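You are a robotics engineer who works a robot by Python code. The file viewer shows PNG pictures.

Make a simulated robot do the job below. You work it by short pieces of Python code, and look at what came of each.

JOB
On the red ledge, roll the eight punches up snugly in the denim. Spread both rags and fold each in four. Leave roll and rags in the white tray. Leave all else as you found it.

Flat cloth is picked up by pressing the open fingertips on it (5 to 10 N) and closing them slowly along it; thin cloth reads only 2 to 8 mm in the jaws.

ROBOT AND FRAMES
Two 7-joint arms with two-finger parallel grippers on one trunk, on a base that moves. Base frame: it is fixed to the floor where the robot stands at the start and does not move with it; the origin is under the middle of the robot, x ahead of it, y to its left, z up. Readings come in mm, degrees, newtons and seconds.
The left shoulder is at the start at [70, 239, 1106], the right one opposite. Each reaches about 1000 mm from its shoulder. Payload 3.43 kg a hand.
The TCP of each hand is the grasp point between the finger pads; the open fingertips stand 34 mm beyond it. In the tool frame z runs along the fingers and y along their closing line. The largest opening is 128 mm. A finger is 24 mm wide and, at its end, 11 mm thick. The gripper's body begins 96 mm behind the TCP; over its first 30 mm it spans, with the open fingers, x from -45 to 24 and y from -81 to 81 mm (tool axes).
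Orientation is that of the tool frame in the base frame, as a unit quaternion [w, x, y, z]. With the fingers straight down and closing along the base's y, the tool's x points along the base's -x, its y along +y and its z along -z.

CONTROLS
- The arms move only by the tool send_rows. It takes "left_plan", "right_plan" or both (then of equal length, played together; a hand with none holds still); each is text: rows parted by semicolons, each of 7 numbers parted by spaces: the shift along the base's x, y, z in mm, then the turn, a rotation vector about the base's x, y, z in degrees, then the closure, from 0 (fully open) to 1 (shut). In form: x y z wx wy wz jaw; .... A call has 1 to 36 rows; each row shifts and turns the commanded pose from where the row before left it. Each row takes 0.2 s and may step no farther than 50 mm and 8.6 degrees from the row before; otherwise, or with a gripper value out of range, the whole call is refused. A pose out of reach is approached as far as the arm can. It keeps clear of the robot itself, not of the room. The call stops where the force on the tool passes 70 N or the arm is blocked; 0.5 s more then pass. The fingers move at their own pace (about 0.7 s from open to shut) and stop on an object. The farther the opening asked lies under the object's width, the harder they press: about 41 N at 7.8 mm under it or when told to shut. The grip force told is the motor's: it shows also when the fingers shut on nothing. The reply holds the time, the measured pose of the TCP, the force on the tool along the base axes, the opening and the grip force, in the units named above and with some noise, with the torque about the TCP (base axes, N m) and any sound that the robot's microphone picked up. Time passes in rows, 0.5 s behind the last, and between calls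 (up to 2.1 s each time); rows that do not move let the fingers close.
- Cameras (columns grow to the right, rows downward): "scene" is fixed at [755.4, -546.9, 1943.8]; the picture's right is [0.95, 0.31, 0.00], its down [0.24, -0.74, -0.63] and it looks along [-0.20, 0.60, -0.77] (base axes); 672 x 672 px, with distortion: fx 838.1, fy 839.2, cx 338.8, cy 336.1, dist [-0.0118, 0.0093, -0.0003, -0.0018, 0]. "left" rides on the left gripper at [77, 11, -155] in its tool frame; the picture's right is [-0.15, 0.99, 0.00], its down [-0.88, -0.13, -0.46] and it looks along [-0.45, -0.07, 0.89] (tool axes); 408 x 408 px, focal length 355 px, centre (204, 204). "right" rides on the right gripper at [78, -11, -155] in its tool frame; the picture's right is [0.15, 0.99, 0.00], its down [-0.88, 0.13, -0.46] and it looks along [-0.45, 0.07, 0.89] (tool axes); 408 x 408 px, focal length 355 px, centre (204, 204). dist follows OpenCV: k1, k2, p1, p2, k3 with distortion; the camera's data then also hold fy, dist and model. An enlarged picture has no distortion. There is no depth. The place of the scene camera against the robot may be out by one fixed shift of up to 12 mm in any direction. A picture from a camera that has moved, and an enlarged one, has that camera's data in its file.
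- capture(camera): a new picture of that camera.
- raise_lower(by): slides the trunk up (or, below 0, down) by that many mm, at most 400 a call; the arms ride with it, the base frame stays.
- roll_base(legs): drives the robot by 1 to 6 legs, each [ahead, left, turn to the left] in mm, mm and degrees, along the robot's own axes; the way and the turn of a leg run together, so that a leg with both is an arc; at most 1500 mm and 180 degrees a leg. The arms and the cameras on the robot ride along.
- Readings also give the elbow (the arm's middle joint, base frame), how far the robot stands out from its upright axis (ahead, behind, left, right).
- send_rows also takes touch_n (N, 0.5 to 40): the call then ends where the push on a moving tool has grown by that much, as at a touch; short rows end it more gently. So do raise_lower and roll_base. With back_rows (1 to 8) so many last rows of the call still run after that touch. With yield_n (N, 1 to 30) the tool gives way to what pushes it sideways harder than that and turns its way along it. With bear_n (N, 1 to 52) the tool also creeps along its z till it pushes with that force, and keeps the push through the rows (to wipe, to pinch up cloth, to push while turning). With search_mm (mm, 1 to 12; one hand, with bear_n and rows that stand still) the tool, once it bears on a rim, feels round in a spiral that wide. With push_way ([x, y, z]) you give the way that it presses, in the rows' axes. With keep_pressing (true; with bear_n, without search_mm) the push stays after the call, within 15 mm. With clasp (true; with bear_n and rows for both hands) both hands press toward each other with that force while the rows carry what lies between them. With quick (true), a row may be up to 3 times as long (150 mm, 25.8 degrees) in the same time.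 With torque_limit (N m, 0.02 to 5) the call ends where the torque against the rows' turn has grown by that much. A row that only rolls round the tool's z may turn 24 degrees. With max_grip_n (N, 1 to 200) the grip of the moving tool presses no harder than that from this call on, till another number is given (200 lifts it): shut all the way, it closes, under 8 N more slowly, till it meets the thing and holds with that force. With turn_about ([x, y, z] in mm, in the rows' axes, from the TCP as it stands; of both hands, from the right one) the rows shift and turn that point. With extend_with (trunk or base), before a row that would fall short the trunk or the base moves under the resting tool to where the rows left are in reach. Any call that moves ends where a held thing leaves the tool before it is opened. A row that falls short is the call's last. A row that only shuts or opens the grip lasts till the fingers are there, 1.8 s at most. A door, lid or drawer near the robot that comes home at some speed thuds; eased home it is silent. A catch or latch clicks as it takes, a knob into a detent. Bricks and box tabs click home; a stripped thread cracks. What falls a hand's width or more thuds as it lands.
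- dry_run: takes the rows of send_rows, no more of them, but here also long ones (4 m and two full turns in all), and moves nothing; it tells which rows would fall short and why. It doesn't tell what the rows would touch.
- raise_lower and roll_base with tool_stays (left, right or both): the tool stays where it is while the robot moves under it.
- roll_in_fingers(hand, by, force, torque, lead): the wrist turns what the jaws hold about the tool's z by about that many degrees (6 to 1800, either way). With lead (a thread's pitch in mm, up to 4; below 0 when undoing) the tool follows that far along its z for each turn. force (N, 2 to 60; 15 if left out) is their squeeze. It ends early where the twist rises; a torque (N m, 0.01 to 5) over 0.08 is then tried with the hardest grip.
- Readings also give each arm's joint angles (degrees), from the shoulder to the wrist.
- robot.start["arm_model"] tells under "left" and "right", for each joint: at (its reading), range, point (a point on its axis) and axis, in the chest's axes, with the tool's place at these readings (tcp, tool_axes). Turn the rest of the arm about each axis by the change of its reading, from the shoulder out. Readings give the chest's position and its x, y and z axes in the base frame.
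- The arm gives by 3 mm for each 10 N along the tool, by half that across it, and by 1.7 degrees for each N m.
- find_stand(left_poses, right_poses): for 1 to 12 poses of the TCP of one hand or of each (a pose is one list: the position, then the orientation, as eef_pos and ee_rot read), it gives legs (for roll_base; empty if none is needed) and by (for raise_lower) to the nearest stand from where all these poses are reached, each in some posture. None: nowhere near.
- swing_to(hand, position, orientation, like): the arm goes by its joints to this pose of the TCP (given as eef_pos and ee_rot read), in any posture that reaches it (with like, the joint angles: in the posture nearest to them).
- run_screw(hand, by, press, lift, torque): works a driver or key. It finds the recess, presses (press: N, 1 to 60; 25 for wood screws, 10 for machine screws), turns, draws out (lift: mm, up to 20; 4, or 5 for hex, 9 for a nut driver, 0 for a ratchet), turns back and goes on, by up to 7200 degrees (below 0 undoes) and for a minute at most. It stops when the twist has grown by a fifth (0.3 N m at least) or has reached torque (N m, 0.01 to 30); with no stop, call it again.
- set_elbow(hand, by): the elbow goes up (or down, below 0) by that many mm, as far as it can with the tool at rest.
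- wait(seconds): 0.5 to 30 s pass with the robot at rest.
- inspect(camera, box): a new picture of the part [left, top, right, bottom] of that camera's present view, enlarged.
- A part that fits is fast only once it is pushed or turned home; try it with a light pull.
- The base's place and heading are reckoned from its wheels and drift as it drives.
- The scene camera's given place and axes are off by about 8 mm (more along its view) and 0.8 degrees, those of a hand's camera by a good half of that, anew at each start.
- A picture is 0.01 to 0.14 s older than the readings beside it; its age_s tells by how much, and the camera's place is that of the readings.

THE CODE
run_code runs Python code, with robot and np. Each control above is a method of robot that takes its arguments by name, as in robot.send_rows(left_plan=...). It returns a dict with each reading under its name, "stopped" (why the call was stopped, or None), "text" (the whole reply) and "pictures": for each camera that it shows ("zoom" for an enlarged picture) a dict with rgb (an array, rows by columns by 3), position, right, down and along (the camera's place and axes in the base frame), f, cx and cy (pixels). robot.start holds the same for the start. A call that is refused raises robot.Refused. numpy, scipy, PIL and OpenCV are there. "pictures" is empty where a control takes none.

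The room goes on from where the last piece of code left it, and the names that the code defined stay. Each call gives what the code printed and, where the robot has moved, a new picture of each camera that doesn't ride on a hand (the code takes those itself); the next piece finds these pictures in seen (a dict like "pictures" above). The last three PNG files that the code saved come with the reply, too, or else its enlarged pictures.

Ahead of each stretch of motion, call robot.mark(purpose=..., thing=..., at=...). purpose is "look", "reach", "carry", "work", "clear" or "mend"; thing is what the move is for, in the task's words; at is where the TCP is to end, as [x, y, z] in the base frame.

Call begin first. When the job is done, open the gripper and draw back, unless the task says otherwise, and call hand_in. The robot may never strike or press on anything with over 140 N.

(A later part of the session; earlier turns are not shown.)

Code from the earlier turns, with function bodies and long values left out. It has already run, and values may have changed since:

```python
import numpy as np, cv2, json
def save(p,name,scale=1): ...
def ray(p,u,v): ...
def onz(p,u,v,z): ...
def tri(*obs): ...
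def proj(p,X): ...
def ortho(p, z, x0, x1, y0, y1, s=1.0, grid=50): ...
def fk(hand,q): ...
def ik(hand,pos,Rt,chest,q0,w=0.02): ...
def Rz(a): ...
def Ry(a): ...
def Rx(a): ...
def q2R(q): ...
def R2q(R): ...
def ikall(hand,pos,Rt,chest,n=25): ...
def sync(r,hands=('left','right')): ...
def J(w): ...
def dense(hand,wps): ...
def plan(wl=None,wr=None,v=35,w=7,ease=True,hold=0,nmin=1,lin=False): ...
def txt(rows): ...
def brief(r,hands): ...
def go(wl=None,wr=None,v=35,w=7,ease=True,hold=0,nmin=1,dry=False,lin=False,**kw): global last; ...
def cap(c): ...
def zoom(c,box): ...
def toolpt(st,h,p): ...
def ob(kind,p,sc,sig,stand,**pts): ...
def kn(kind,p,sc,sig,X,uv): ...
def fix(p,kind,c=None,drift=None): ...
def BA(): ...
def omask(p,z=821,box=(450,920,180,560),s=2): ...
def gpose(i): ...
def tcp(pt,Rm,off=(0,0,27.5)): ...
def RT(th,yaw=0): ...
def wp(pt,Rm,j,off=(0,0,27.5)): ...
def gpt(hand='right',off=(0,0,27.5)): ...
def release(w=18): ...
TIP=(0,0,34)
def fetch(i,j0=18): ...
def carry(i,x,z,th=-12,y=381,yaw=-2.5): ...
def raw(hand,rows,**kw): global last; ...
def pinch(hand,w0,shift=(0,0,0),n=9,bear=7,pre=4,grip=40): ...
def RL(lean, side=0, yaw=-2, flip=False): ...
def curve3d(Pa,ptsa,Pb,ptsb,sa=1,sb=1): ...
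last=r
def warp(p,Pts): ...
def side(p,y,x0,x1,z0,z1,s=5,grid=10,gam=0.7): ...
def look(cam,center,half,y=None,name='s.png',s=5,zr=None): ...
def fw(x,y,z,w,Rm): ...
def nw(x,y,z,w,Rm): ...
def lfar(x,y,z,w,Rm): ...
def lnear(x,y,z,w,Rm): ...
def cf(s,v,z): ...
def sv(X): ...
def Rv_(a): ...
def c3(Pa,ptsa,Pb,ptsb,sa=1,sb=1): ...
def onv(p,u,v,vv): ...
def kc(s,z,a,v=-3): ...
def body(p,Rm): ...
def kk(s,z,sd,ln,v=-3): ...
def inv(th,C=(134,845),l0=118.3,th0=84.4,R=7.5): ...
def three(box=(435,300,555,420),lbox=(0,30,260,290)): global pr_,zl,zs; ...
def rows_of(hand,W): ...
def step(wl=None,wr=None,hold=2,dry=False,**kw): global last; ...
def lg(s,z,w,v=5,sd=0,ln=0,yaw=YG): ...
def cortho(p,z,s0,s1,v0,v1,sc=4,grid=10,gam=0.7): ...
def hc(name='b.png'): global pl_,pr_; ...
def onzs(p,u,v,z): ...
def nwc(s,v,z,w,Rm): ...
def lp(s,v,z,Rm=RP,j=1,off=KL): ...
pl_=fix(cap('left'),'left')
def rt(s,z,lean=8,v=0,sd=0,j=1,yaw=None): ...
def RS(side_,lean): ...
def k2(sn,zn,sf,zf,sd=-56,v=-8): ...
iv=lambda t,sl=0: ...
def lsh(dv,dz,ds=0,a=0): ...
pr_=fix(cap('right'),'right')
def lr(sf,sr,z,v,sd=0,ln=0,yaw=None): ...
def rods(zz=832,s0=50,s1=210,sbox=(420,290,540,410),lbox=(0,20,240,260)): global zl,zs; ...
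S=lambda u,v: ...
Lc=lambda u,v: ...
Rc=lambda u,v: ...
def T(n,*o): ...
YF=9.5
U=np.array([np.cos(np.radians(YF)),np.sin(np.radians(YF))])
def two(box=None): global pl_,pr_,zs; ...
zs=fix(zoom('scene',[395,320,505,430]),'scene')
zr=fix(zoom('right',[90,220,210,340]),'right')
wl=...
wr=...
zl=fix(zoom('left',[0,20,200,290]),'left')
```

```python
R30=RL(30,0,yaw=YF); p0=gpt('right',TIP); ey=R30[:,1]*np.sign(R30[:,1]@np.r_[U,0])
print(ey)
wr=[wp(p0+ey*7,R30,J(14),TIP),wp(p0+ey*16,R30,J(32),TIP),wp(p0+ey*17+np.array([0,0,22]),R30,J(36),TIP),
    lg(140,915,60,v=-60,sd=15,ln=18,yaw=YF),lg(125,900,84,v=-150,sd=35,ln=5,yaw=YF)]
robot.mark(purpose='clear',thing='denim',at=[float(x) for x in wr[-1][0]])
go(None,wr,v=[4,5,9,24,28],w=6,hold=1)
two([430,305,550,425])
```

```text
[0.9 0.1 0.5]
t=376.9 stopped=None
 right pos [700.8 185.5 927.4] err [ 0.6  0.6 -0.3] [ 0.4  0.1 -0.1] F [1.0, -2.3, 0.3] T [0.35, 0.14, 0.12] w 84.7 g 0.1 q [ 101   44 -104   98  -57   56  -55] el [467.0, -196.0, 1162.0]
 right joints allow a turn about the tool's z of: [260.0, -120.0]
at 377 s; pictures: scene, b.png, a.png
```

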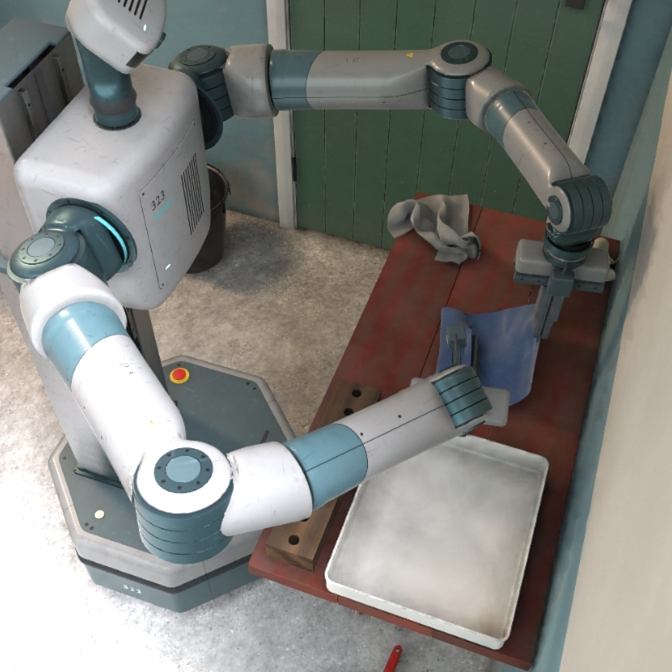

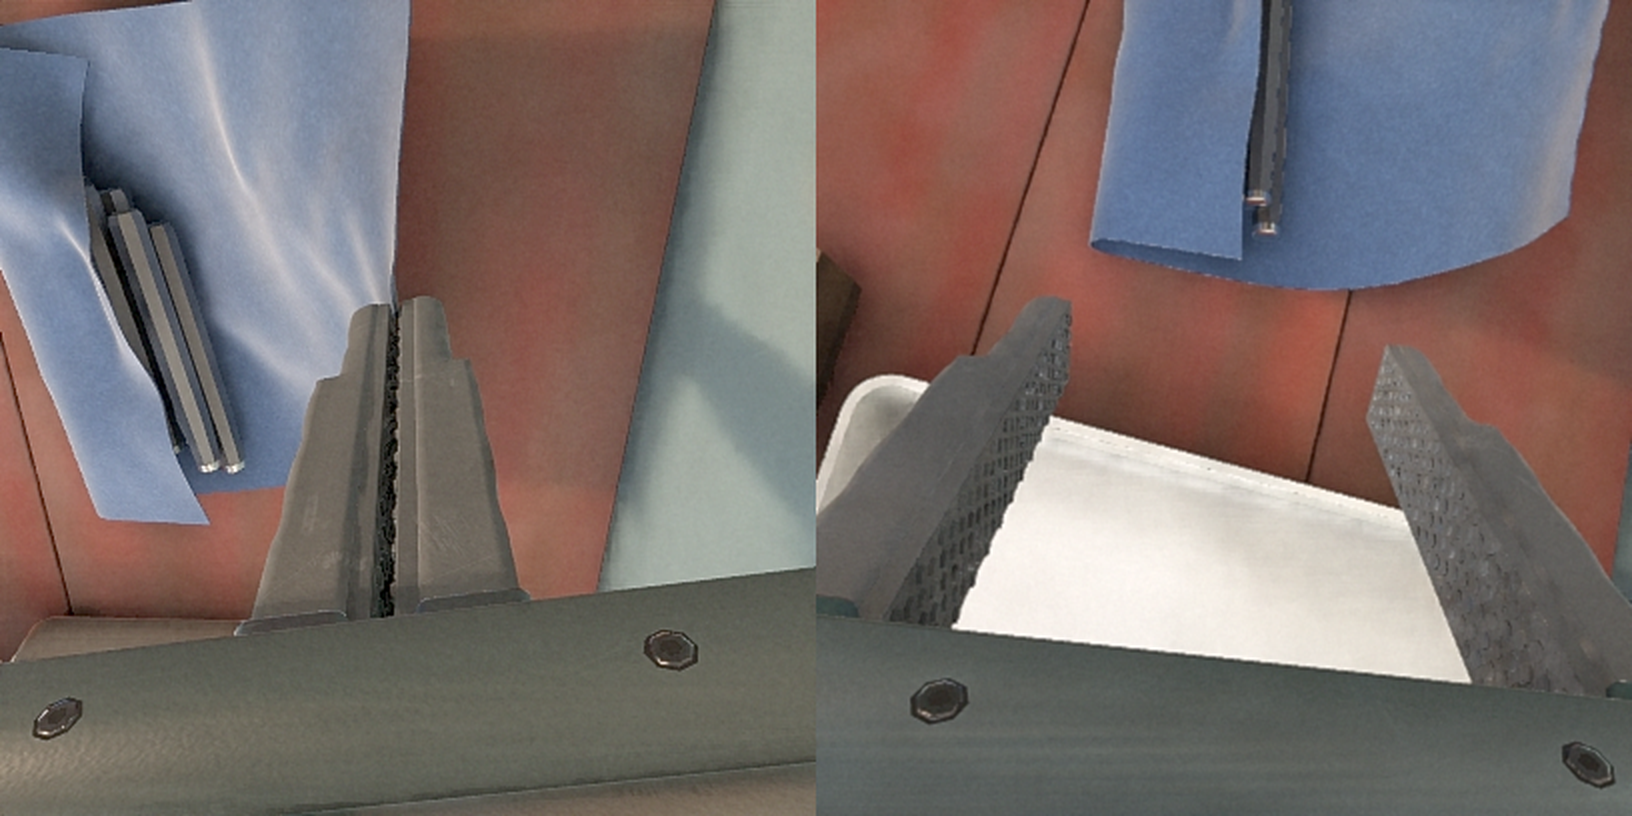

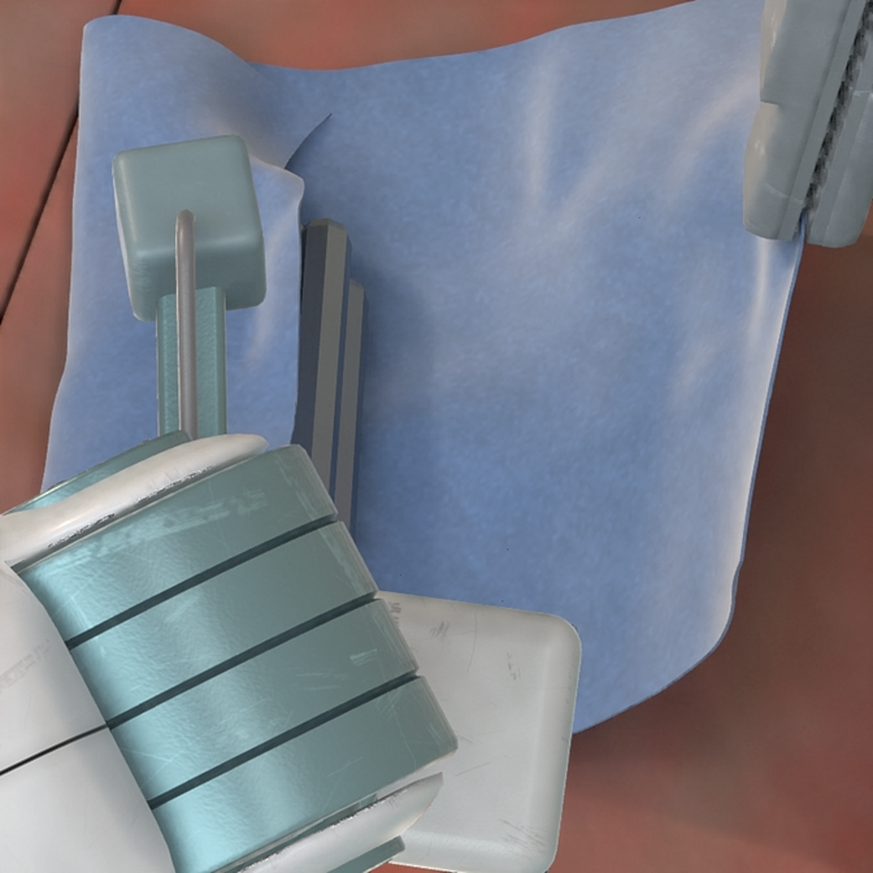

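```python
zl=fix(zoom('left',[0,10,270,280]),'left'); zr=fix(zoom('right',[110,0,270,160]),'right')
save(np.hstack([(255*(zl['rgb']/255.)**0.7).astype(np.uint8),(255*(zr['rgb']/255.)**0.7).astype(np.uint8)]),'b.png',2)
T('B-',Lc(208,524),Rc(1242,261)); T('B+',S(331,114),Lc(88,60))
c3(pr_,[(1243-816,230),(1246-816,180),(1251-816,120),(1256-816,70),(1260-816,20)],pl_,[(88,60),(82,120),(84,190),(92,260),(110,310),(135,355),(160,400),(180,450),(208,524)],2,2)
c3(zs,[(293,430),(298,350),(300,280),(301,220),(304,182)],pl_,[(88,60),(82,120),(84,190),(92,260),(110,310),(135,355),(160,400),(180,450),(208,524)],1.3,2)
save(np.hstack([cortho(zs,832,60,220,-120,120,4),cortho(pr_,832,60,220,-120,120,4)]),'c.png',1)
```

```text
B- [137.2 -99.2 846.7] [0.1, 0.1]
B+ [142.8  83.6 827.2] [0.3, 0.3]
(427, 230) [136.8 -86.9 846. ] 0.1 [199.  500.2]
(430, 180) [136.7 -67.9 847.1] 0.1 [185.5 464.6]
(435, 120) [136.8 -44.7 848.8] 0.0 [167.4 418.4]
(440, 70) [136.8 -26.6 852.4] 0.1 [149.8 381.6]
(444, 20) [136.3  -9.4 857. ] 0.1 [129.7 345.5]
(293, 430) [138.1 -34.6 852.5] 0.0 [159.8 399.7]
(298, 350) [137.4 -15.2 857.4] 0.0 [137.8 360. ]
(300, 280) [136.3   2.5 860.9] 0.0 [115. 319.]
(301, 220) [135.5  20.7 860.4] 0.0 [ 95.3 269.2]
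(304, 182) [136.   38.3 853.4] 0.0 [ 86.6 212.9]
at 377 s; pictures: b.png, c.png
```

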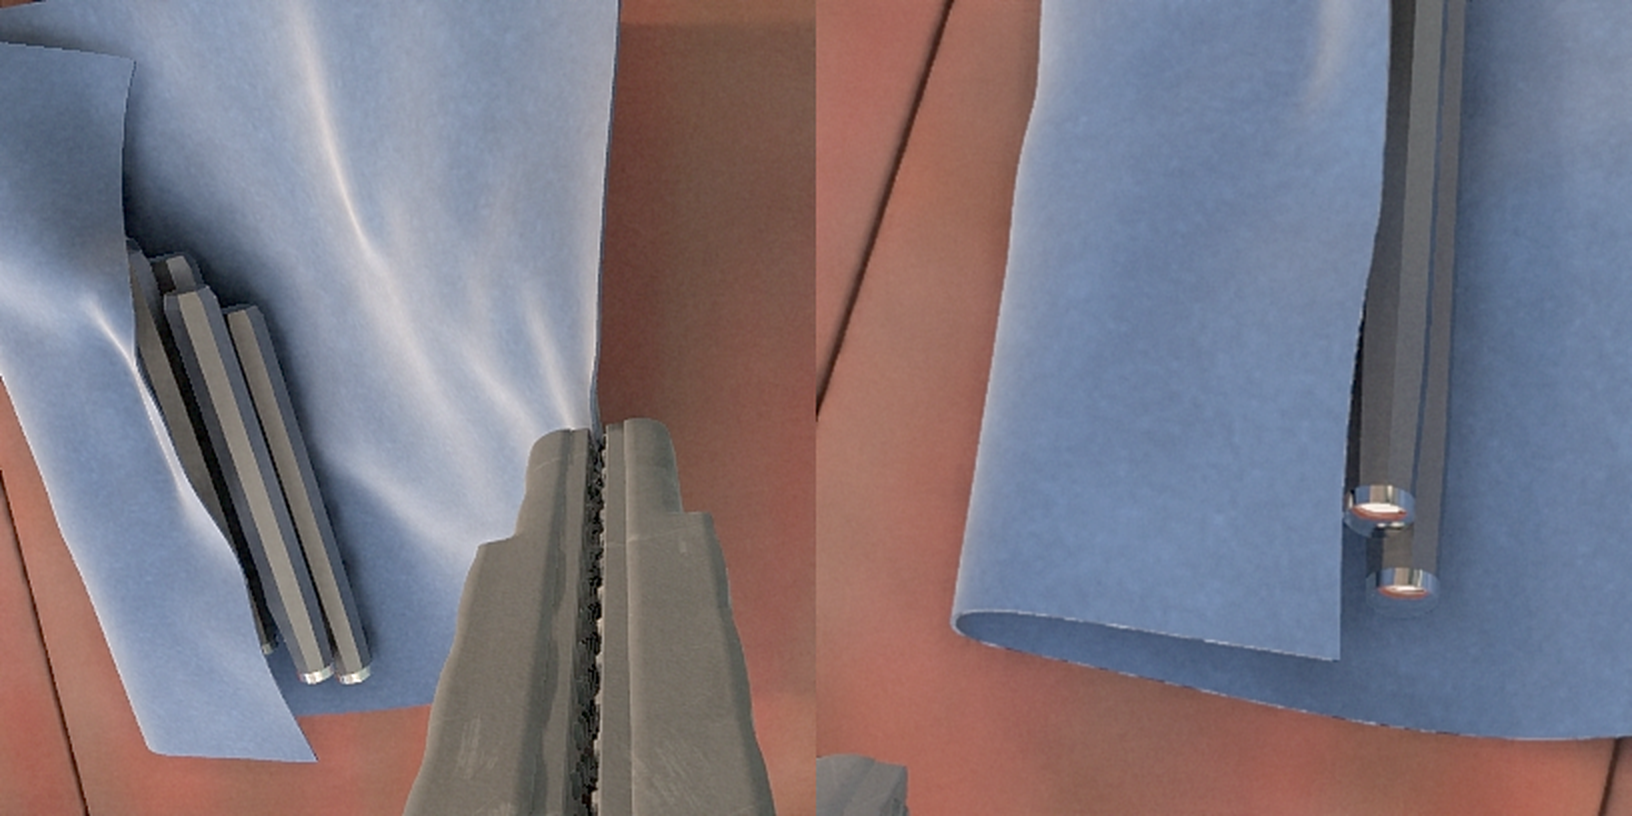

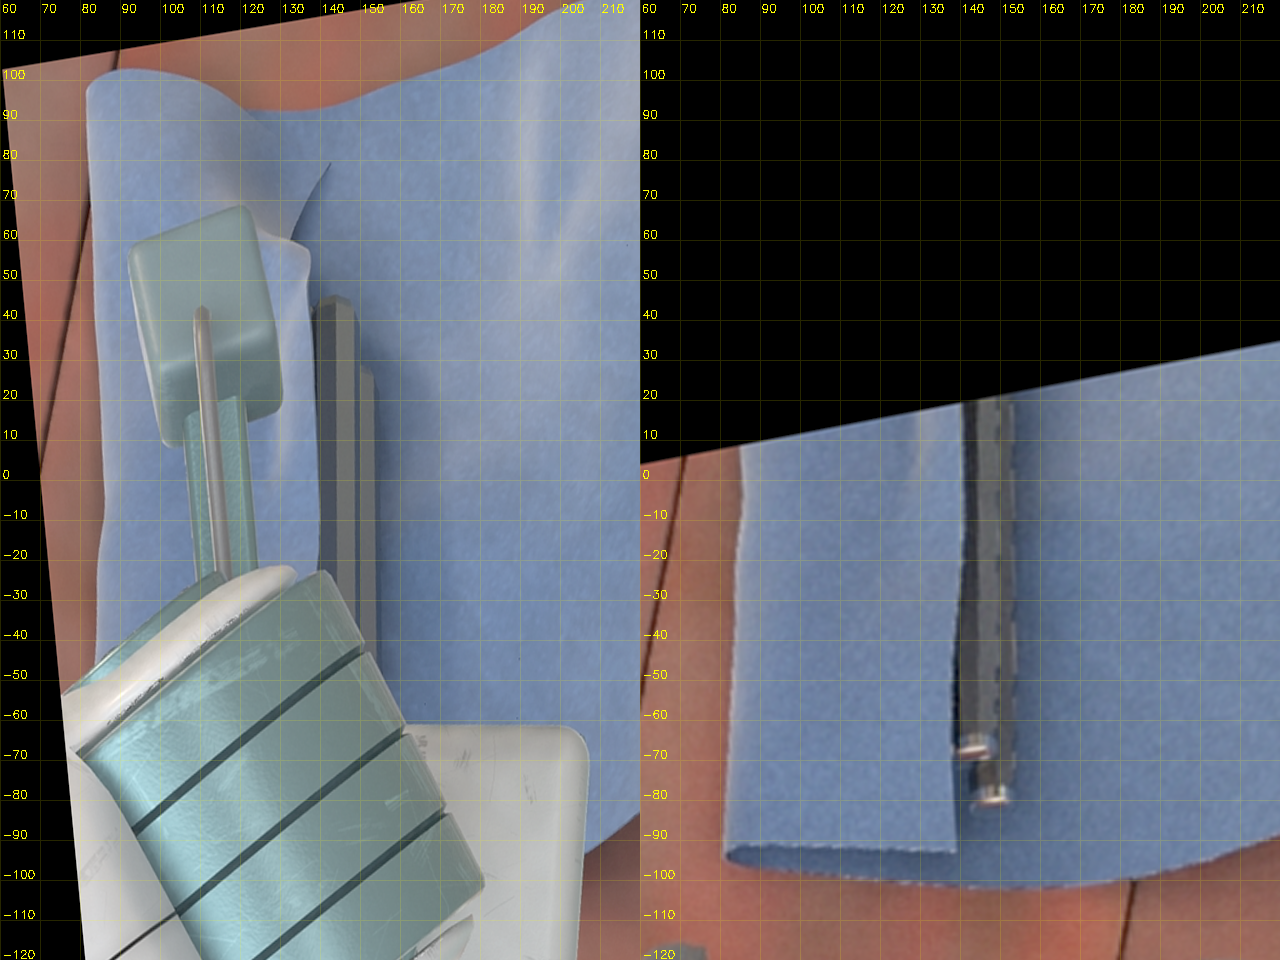

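```python
robot.wait(seconds=6)
zl=fix(zoom('left',[0,10,270,280]),'left'); zs=fix(zoom('scene',[430,305,550,425]),'scene')
save(np.hstack([(255*(zl['rgb']/255.)**0.7).astype(np.uint8),cv2.resize((255*(zs['rgb']/255.)**0.7).astype(np.uint8),(408,408))]),'b.png',2)
```

```text
at 383 s; pictures: scene, b.png
```

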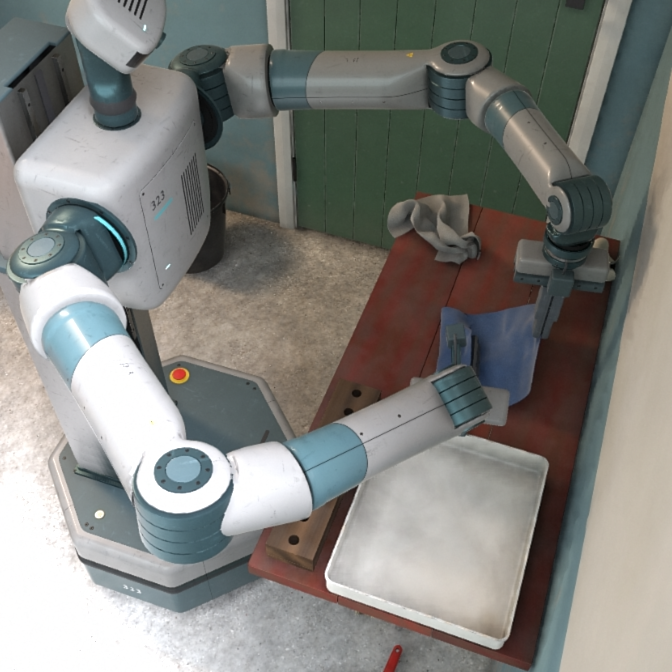

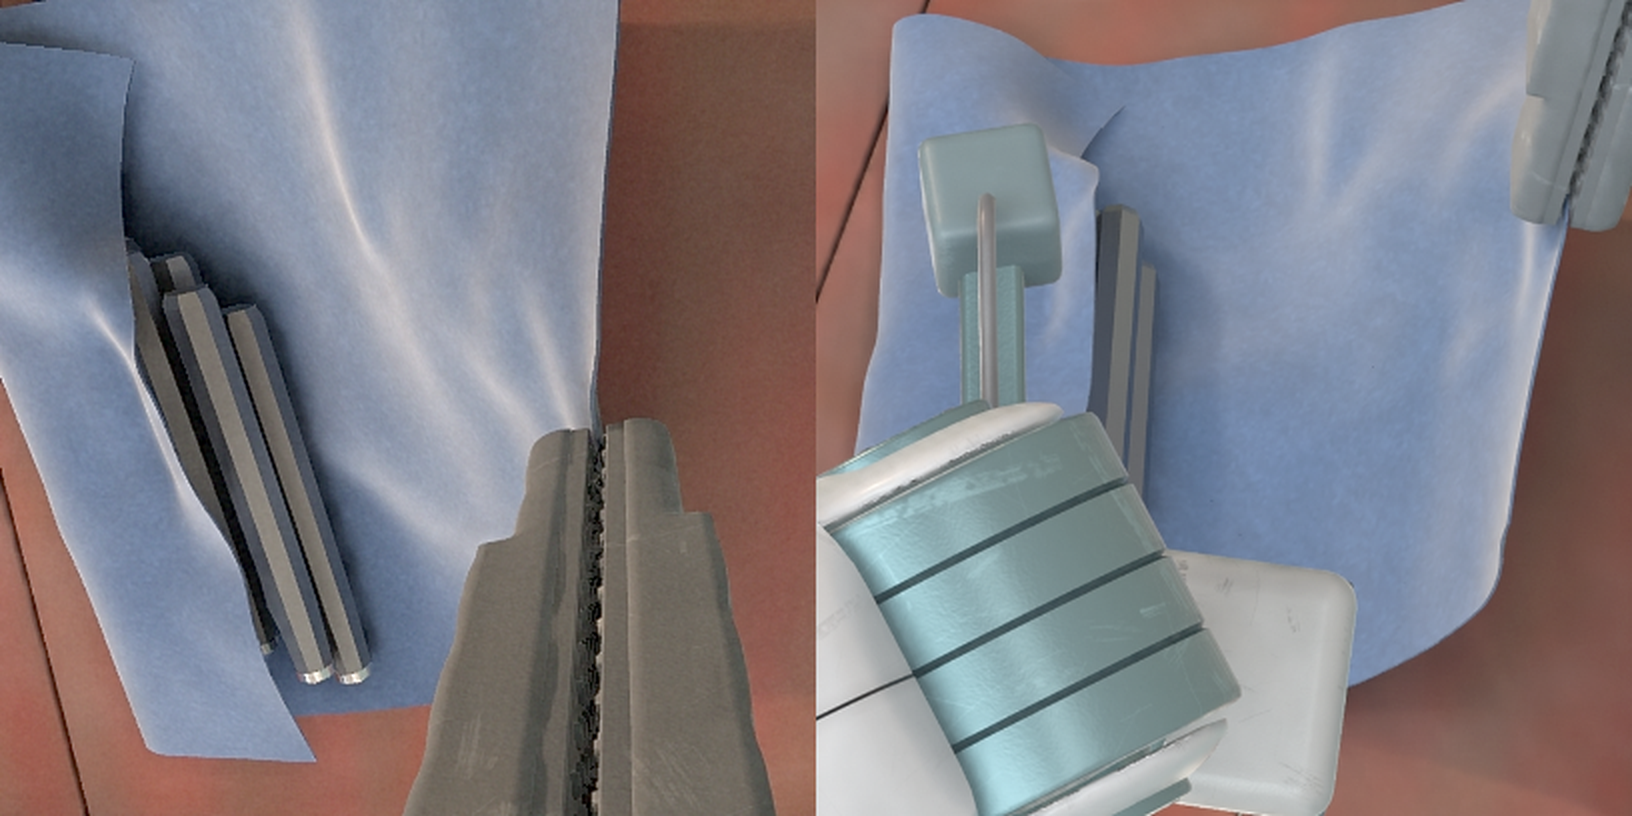

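```python
wr=[lg(112,900,20,v=-70,sd=15,ln=22,yaw=YF),lg(116,868,2,v=0,ln=35,yaw=YF),lg(121,854.5,2,v=8,ln=35,yaw=YF),lg(152,853.5,2,v=8,ln=35,yaw=YF)]
robot.mark(purpose='work',thing='denim',at=[float(x) for x in wr[-1][0]])
go(None,wr,v=[28,22,8,6],w=6,hold=1)
two([430,305,550,425])
```

```text
t=387.4 stopped=None
 right pos [681.1 362.4 881.3] err [-0.2  0.7 -0.1] [ 0.4  0.2 -0.1] F [-0.7, -0.4, 1.2] T [0.05, 0.02, 0.05] w 0.0 g 29.6 q [ 114    7 -122  113 -118   60   19] el [540.0, 55.0, 1262.0]
 right joints allow a turn about the tool's z of: [200.0, -210.0]
at 387 s; pictures: scene, b.png, a.png
```

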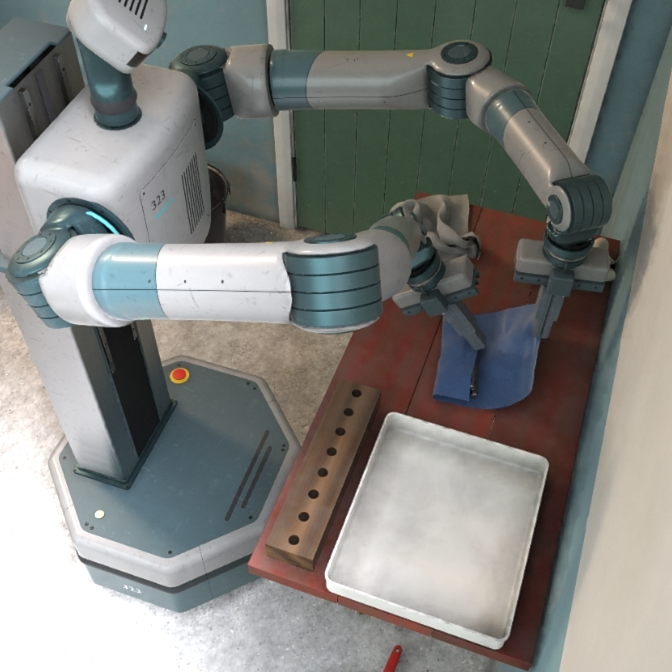

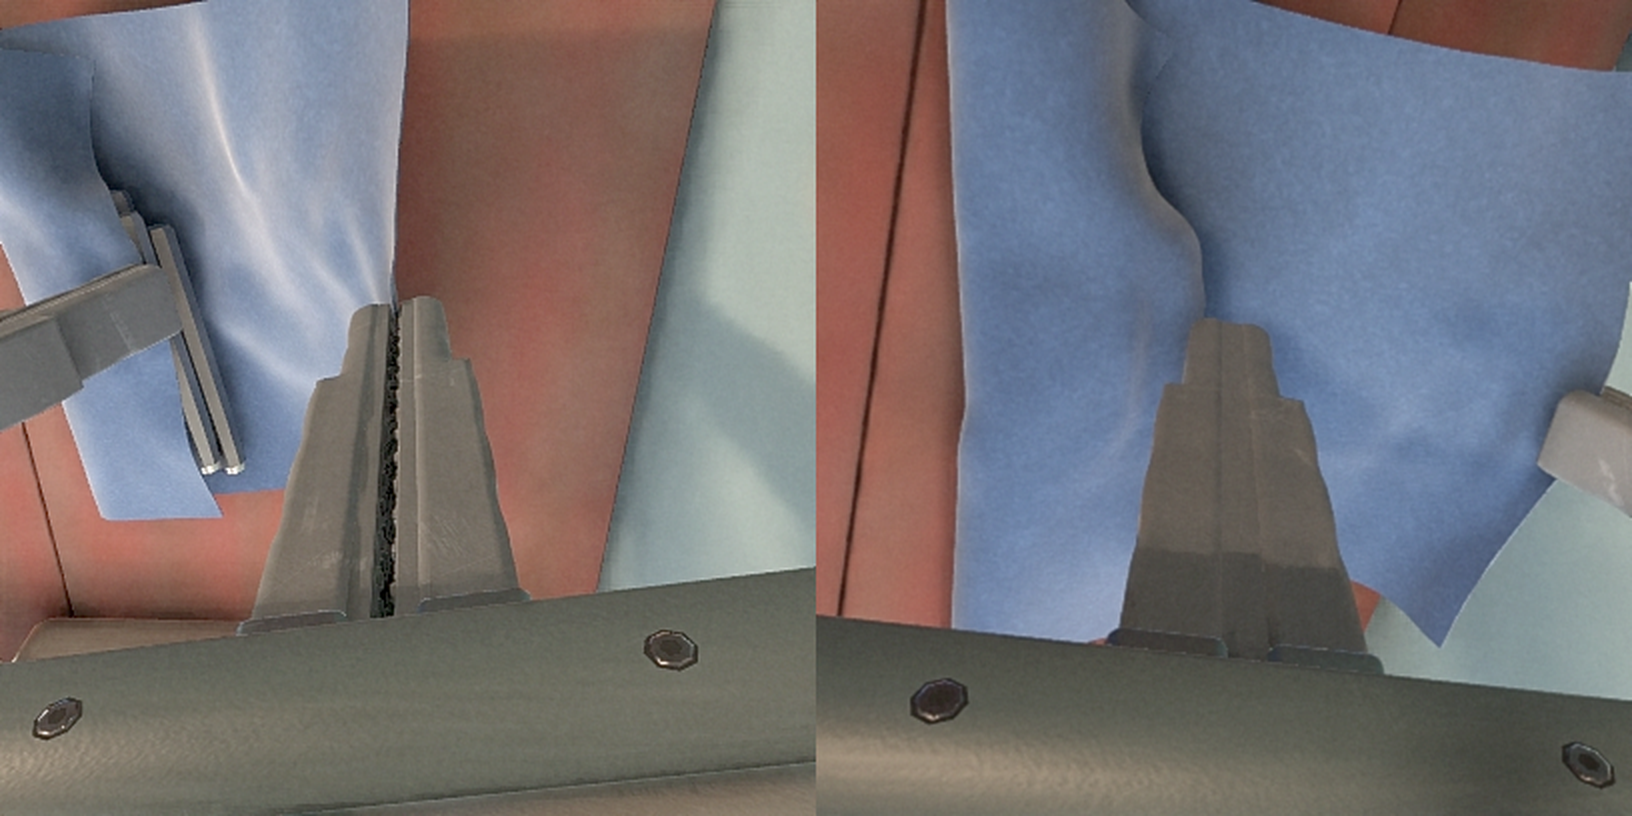

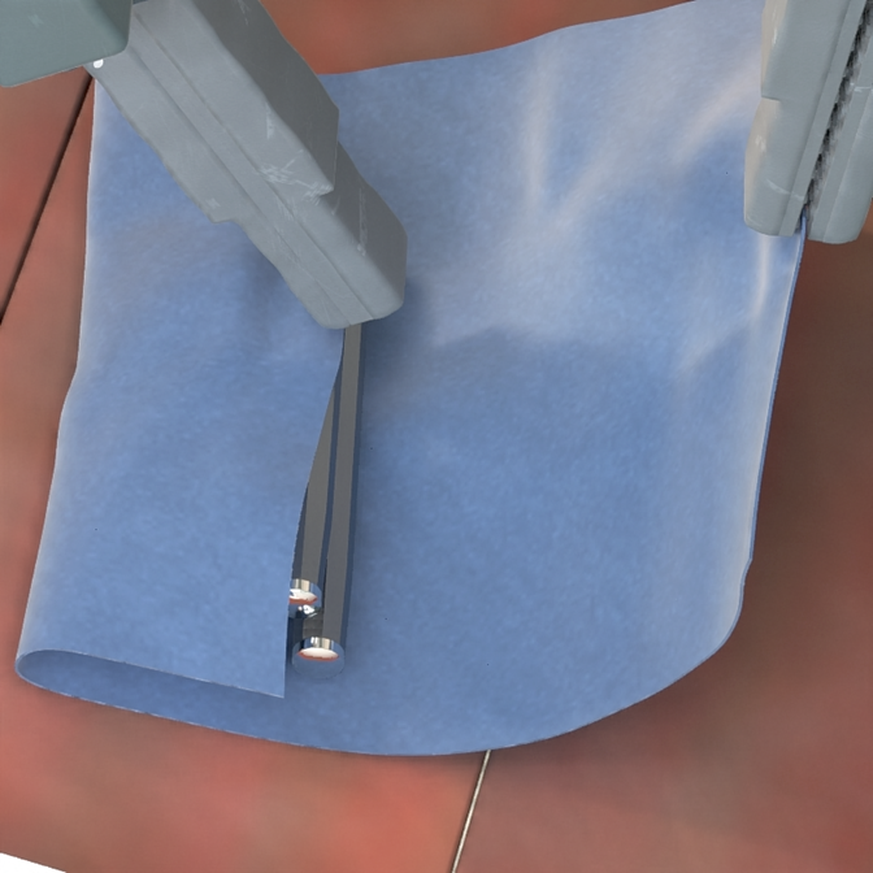

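```python
wr=[lg(153,872,10,v=6,ln=35,yaw=YF),lg(135,912,50,v=-70,sd=12,ln=20,yaw=YF),lg(112,915,84,v=-155,sd=20,ln=5,yaw=YF),lg(110,915,86,v=-158,sd=20,ln=4,yaw=YF),lg(110,915,86,v=-158,sd=20,ln=4,yaw=YF)]
wl=[rt(240,910,0,1),rt(238,913,0,1),rt(216,930,0,0),rt(157,946,6,-1),rt(99,931,20,-2)]
go(wl,wr,v=[8,24,24,16,14],w=6,hold=1,dry=True)
wl2=wl+[rt(62,894,34,-2),rt(49,848,44,-2),rt(49,833,45,-2),rt(24,831,45,-2)]
go(wl2,None,v=25,w=7,dry=True)
print(body(*wl2[-1][:2]),wl2[-1][0])
print([ (np.round(j['range'])) for j in robot.start['arm_model']['left']['joints']] if 'joints' in robot.start['arm_model']['left'] else robot.start['arm_model']['left'])
```

```text
22 rows: every row is in reach
15 rows: left hand would fall short: row 6, 7, 8, 9, 10, 11, 12, 13, 14, 15 (row 6: the arm would meet the other arm; short by 7.0 mm and 2.0 degrees; another posture of the arm reaches the last pose; with extend_with the robot looks for a place from which the rows are in reach)
{'cam': array([-102.,   75.,  972.]), 'b1': array([-125.,   22.,  866.]), 'b2': array([-11.,  22., 980.]), 'b3': array([-125.,  -47.,  866.]), 'b4': array([-11., -47., 980.]), 'tipup': array([ 17., -14., 824.]), 'wrist': array([-177.,   -2., 1032.])} [552.2 329.9 855. ]
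{'at': [-18.44, 129.05, 28.59, 108.32, 126.58, -82.92, 32.53], 'range': [[-66.0, 170.0], [-23.0, 147.0], [-147.0, 147.0], [2.0, 144.0], [-164.0, 164.0], [-115.0, 115.0], [-172.0, 172.0]], 'point': [[66.2, 161.8, 0.8], [66.2, 238.0, 0.9], [91.5, 337.7, 77.9], [181.7, 560.5, 260.2], [288.0, 524.3, 267.3], [480.3, 403.0, 241.0], [480.8, 402.8, 186.0]], 'axis': [[0.0, -1.0, -0.0013], [0.9498, 0.0004, -0.313], [-0.1972, -0.7758, -0.5994], [0.2411, 0.5542, -0.7967], [-0.8401, 0.5301, 0.1146], [-0.5338, -0.8456, -0.0018], [-0.0084, 0.0031, 1.0]], 'slides': [False, False, False, False, False, False, False], 'tcp': [482.3, 402.2, 5.0], 'tool_axes': [[-1.0, -0.0046, -0.0084], [-0.0046, 1.0, -0.0032], [0.0084, -0.0031, -1.0]]}
at 387 s; pictures: scene
```

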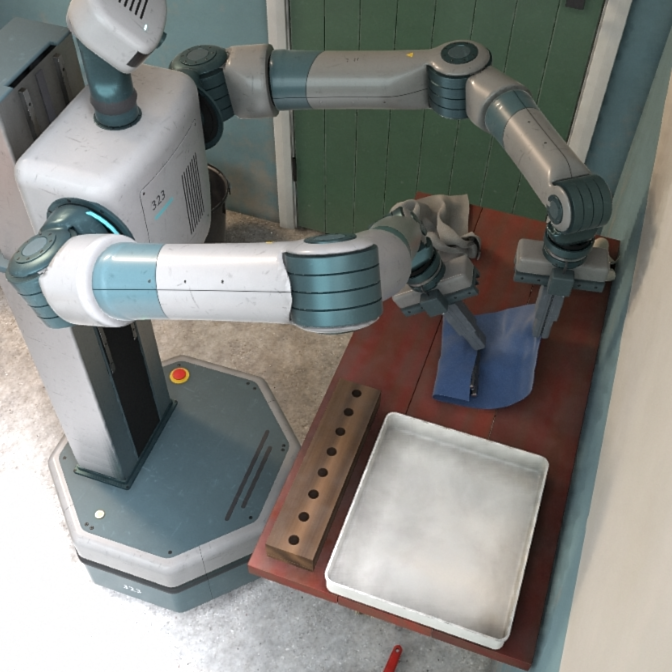

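```python
robot.mark(purpose='work',thing='denim',at=[float(x) for x in wl[3][0]])
go(wl[:4],wr[:4],v=[8,24,24,16],w=6,hold=0)
two([430,305,550,425])
wl2=[rt(99,931,20,-2),rt(62,894,34,-2),rt(49,848,44,-2),rt(49,833,45,-2),rt(24,831,45,-2)]
go(wl2,None,v=15,w=5,dry=True)
```

```text
t=392.0 stopped=None
 left pos [702.5 355.1 980.1] err [-0.9 -1.1  0.3] [0.  0.4 0. ] F [0.7, 1.0, -1.0] T [-0.17, 0.13, -0.03] w 1.7 g 31.1 q [104  19 -93  92  97 -90  -8] el [544.0, 663.0, 1204.0]
 right pos [686.1 182.3 946.4] err [ 0.  -0.1 -0.5] [ 0.3 -0.1 -0.2] F [0.8, -1.0, 0.4] T [0.18, 0.14, 0.06] w 85.7 g 0.1 q [ 112   38 -112  101  -63   61  -45] el [474.0, -165.0, 1226.0]
 left joints allow a turn about the tool's z of: [160.0, -180.0] | right joints allow a turn about the tool's z of: [240.0, -130.0]
17 rows: every row is in reach
at 393 s; pictures: scene, b.png, a.png
```

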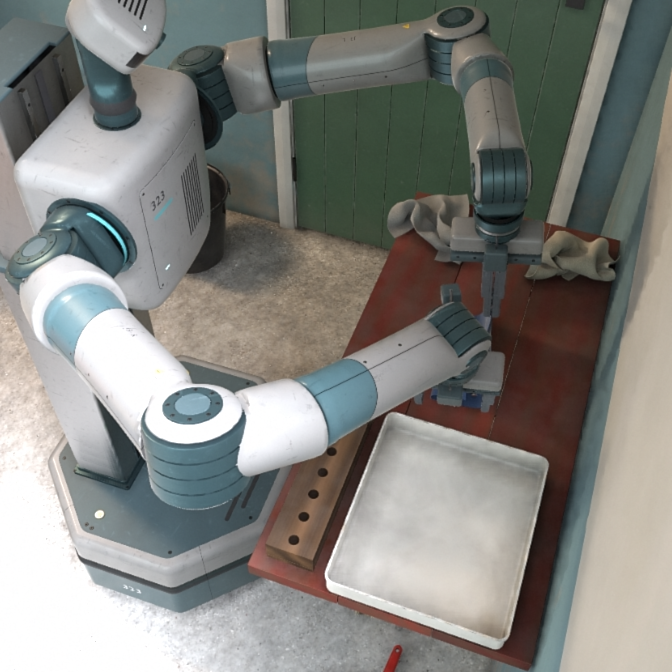

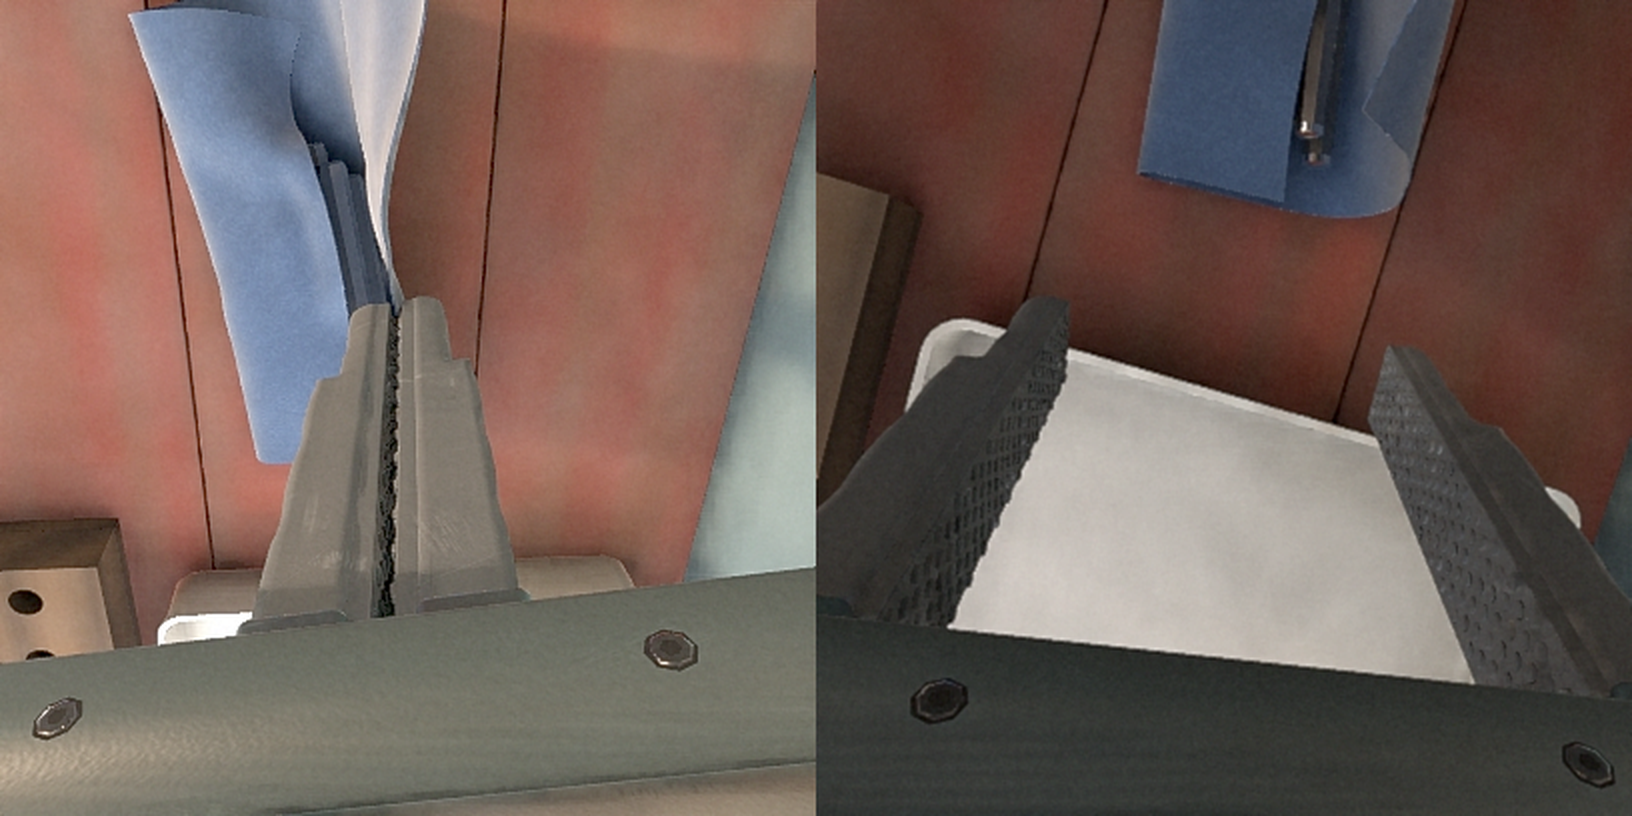

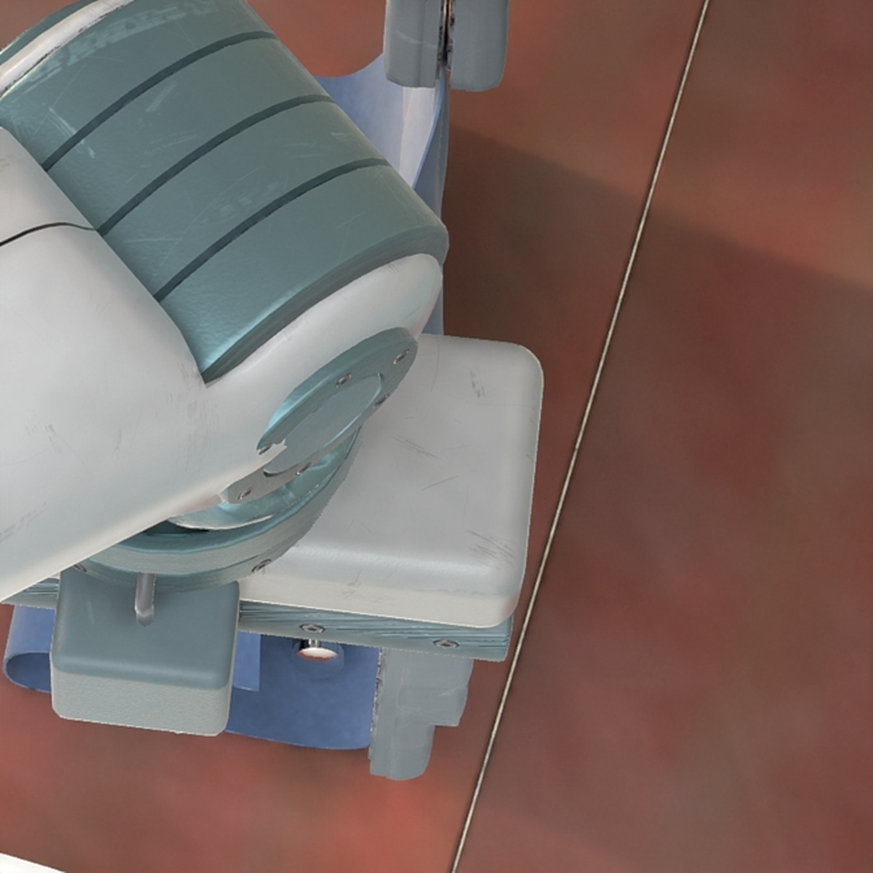

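```python
wl2=[rt(127,942,13,-2),rt(99,931,20,-2),rt(78,915,27,-2),rt(62,894,34,-2),rt(52,871,40,-2),rt(48,848,44,-2),rt(48,833,45,-2)]
robot.mark(purpose='work',thing='denim',at=[float(x) for x in wl2[-1][0]])
go(wl2,None,v=[15,14,13,12,10,9,6],w=5,hold=2)
hc('b.png')
zr=fix(zoom('right',[110,0,290,140]),'right'); save((255*(zr['rgb']/255.)**0.6).astype(np.uint8),'a.png',2)
save(np.hstack([cortho(pl_,835,20,180,-120,120,4),cortho(pr_,835,20,180,-120,120,4)]),'c.png',1)
```

```text
t=397.2 stopped=None
 left pos [574.9 332.4 857.9] err [-1.  -1.5  0.9] [0.2 0.  0.1] F [-0.5, -0.9, -2.5] T [0.23, -0.44, 0.1] w 1.7 g 31.2 q [ 100    6 -114  133   52 -101   50] el [565.0, 569.0, 1167.0]
 left joints allow a turn about the tool's z of: [160.0, -130.0]
at 397 s; pictures: scene, b.png, a.png, c.png
```

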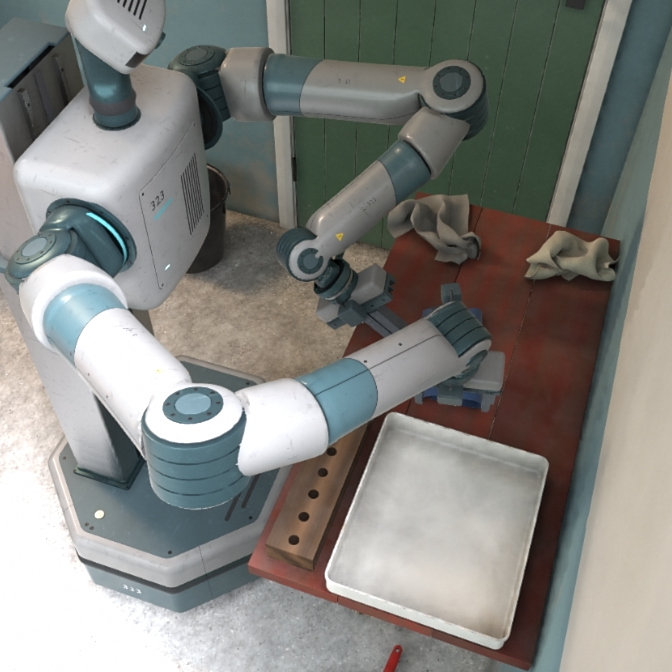

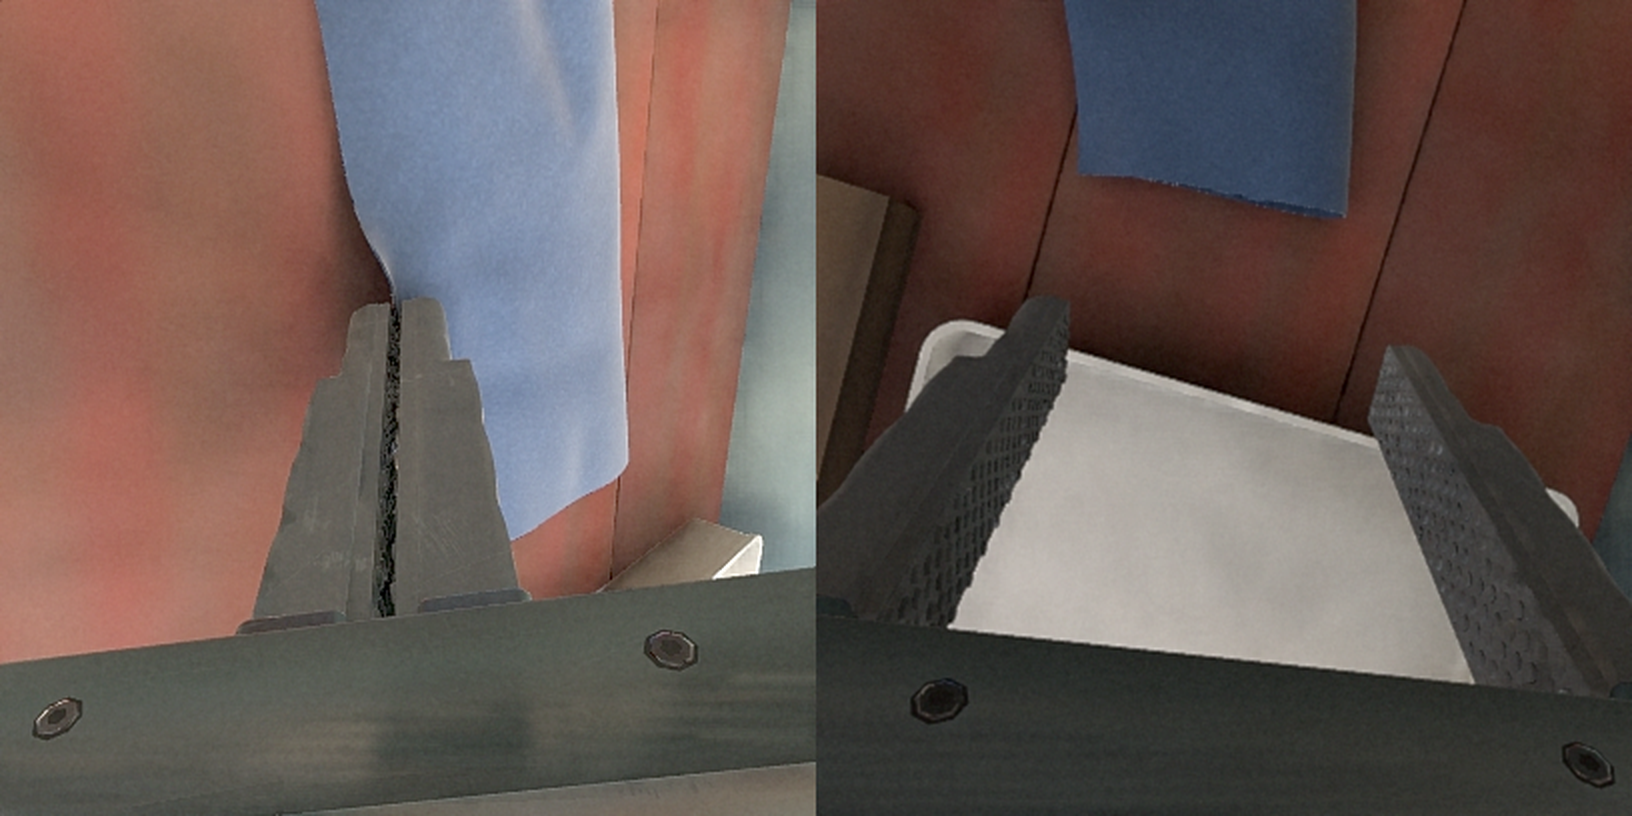

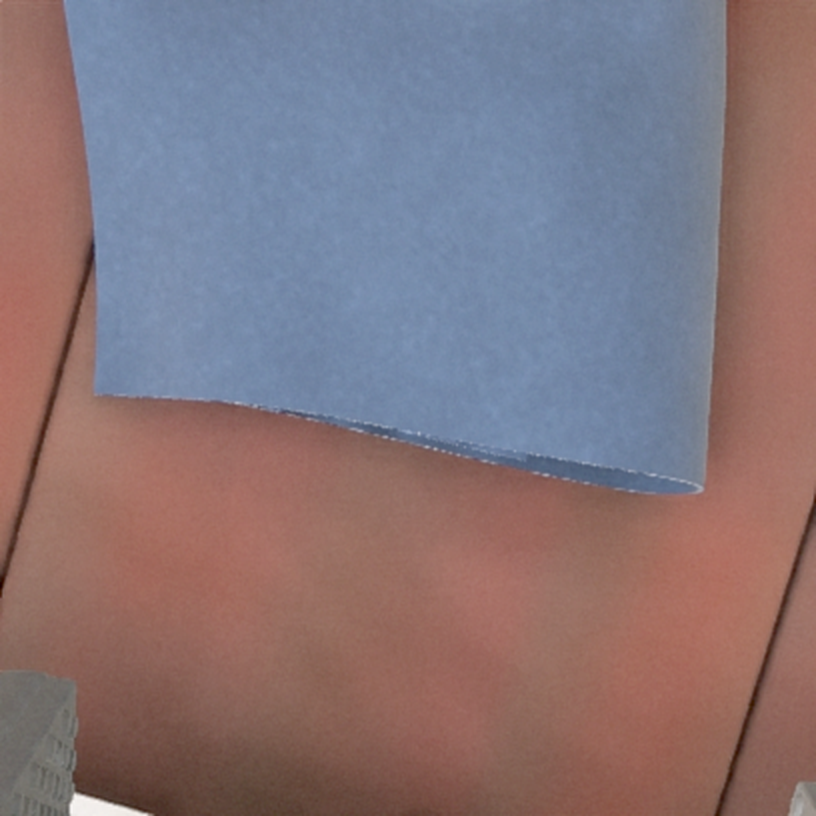

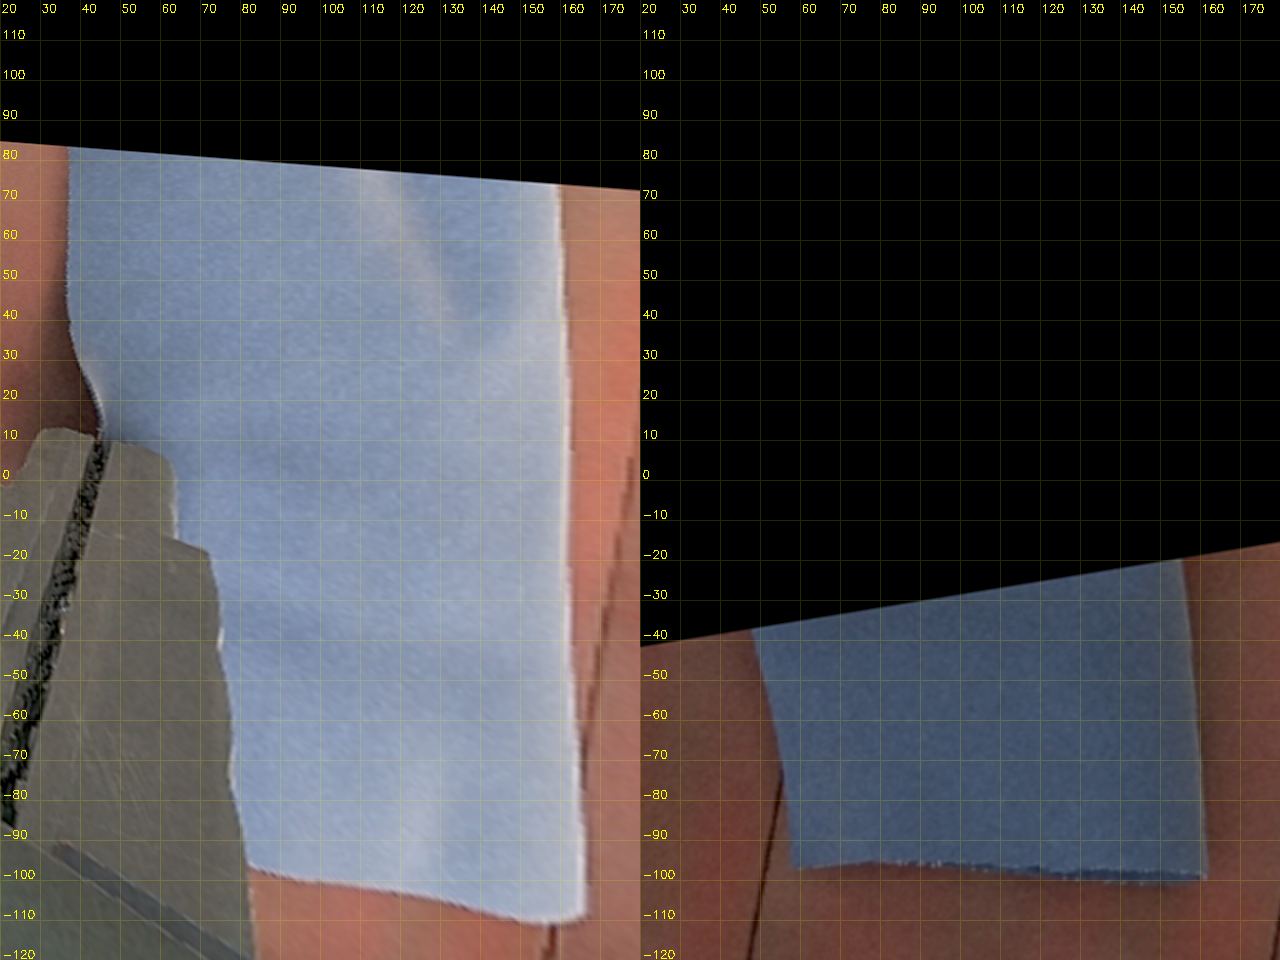

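```python
wr=[lg(120,905,90,v=-80,sd=8,ln=1,yaw=YF),lg(119,868,92,v=-12,yaw=YF)]
robot.mark(purpose='reach',thing='denim roll',at=[float(x) for x in wr[-1][0]])
go(None,wr,v=[28,20],w=5,hold=1)
two([410,325,510,425])
save(np.hstack([cortho(zs,835,20,180,-120,120,4),cortho(pr_,835,20,180,-120,120,4)]),'c.png',1)
```

```text
t=400.2 stopped=None
 right pos [671.9 339.9 902.2] err [0.6 0.2 0.2] [ 0.2 -0.1 -0. ] F [-0.1, -0.5, 0.4] T [0.11, 0.0, 0.0] w 91.8 g 0.0 q [ 113    8 -118   91  -66   67  -27] el [541.0, 47.0, 1258.0]
 right joints allow a turn about the tool's z of: [220.0, -150.0]
at 400 s; pictures: scene, b.png, a.png, c.png
```

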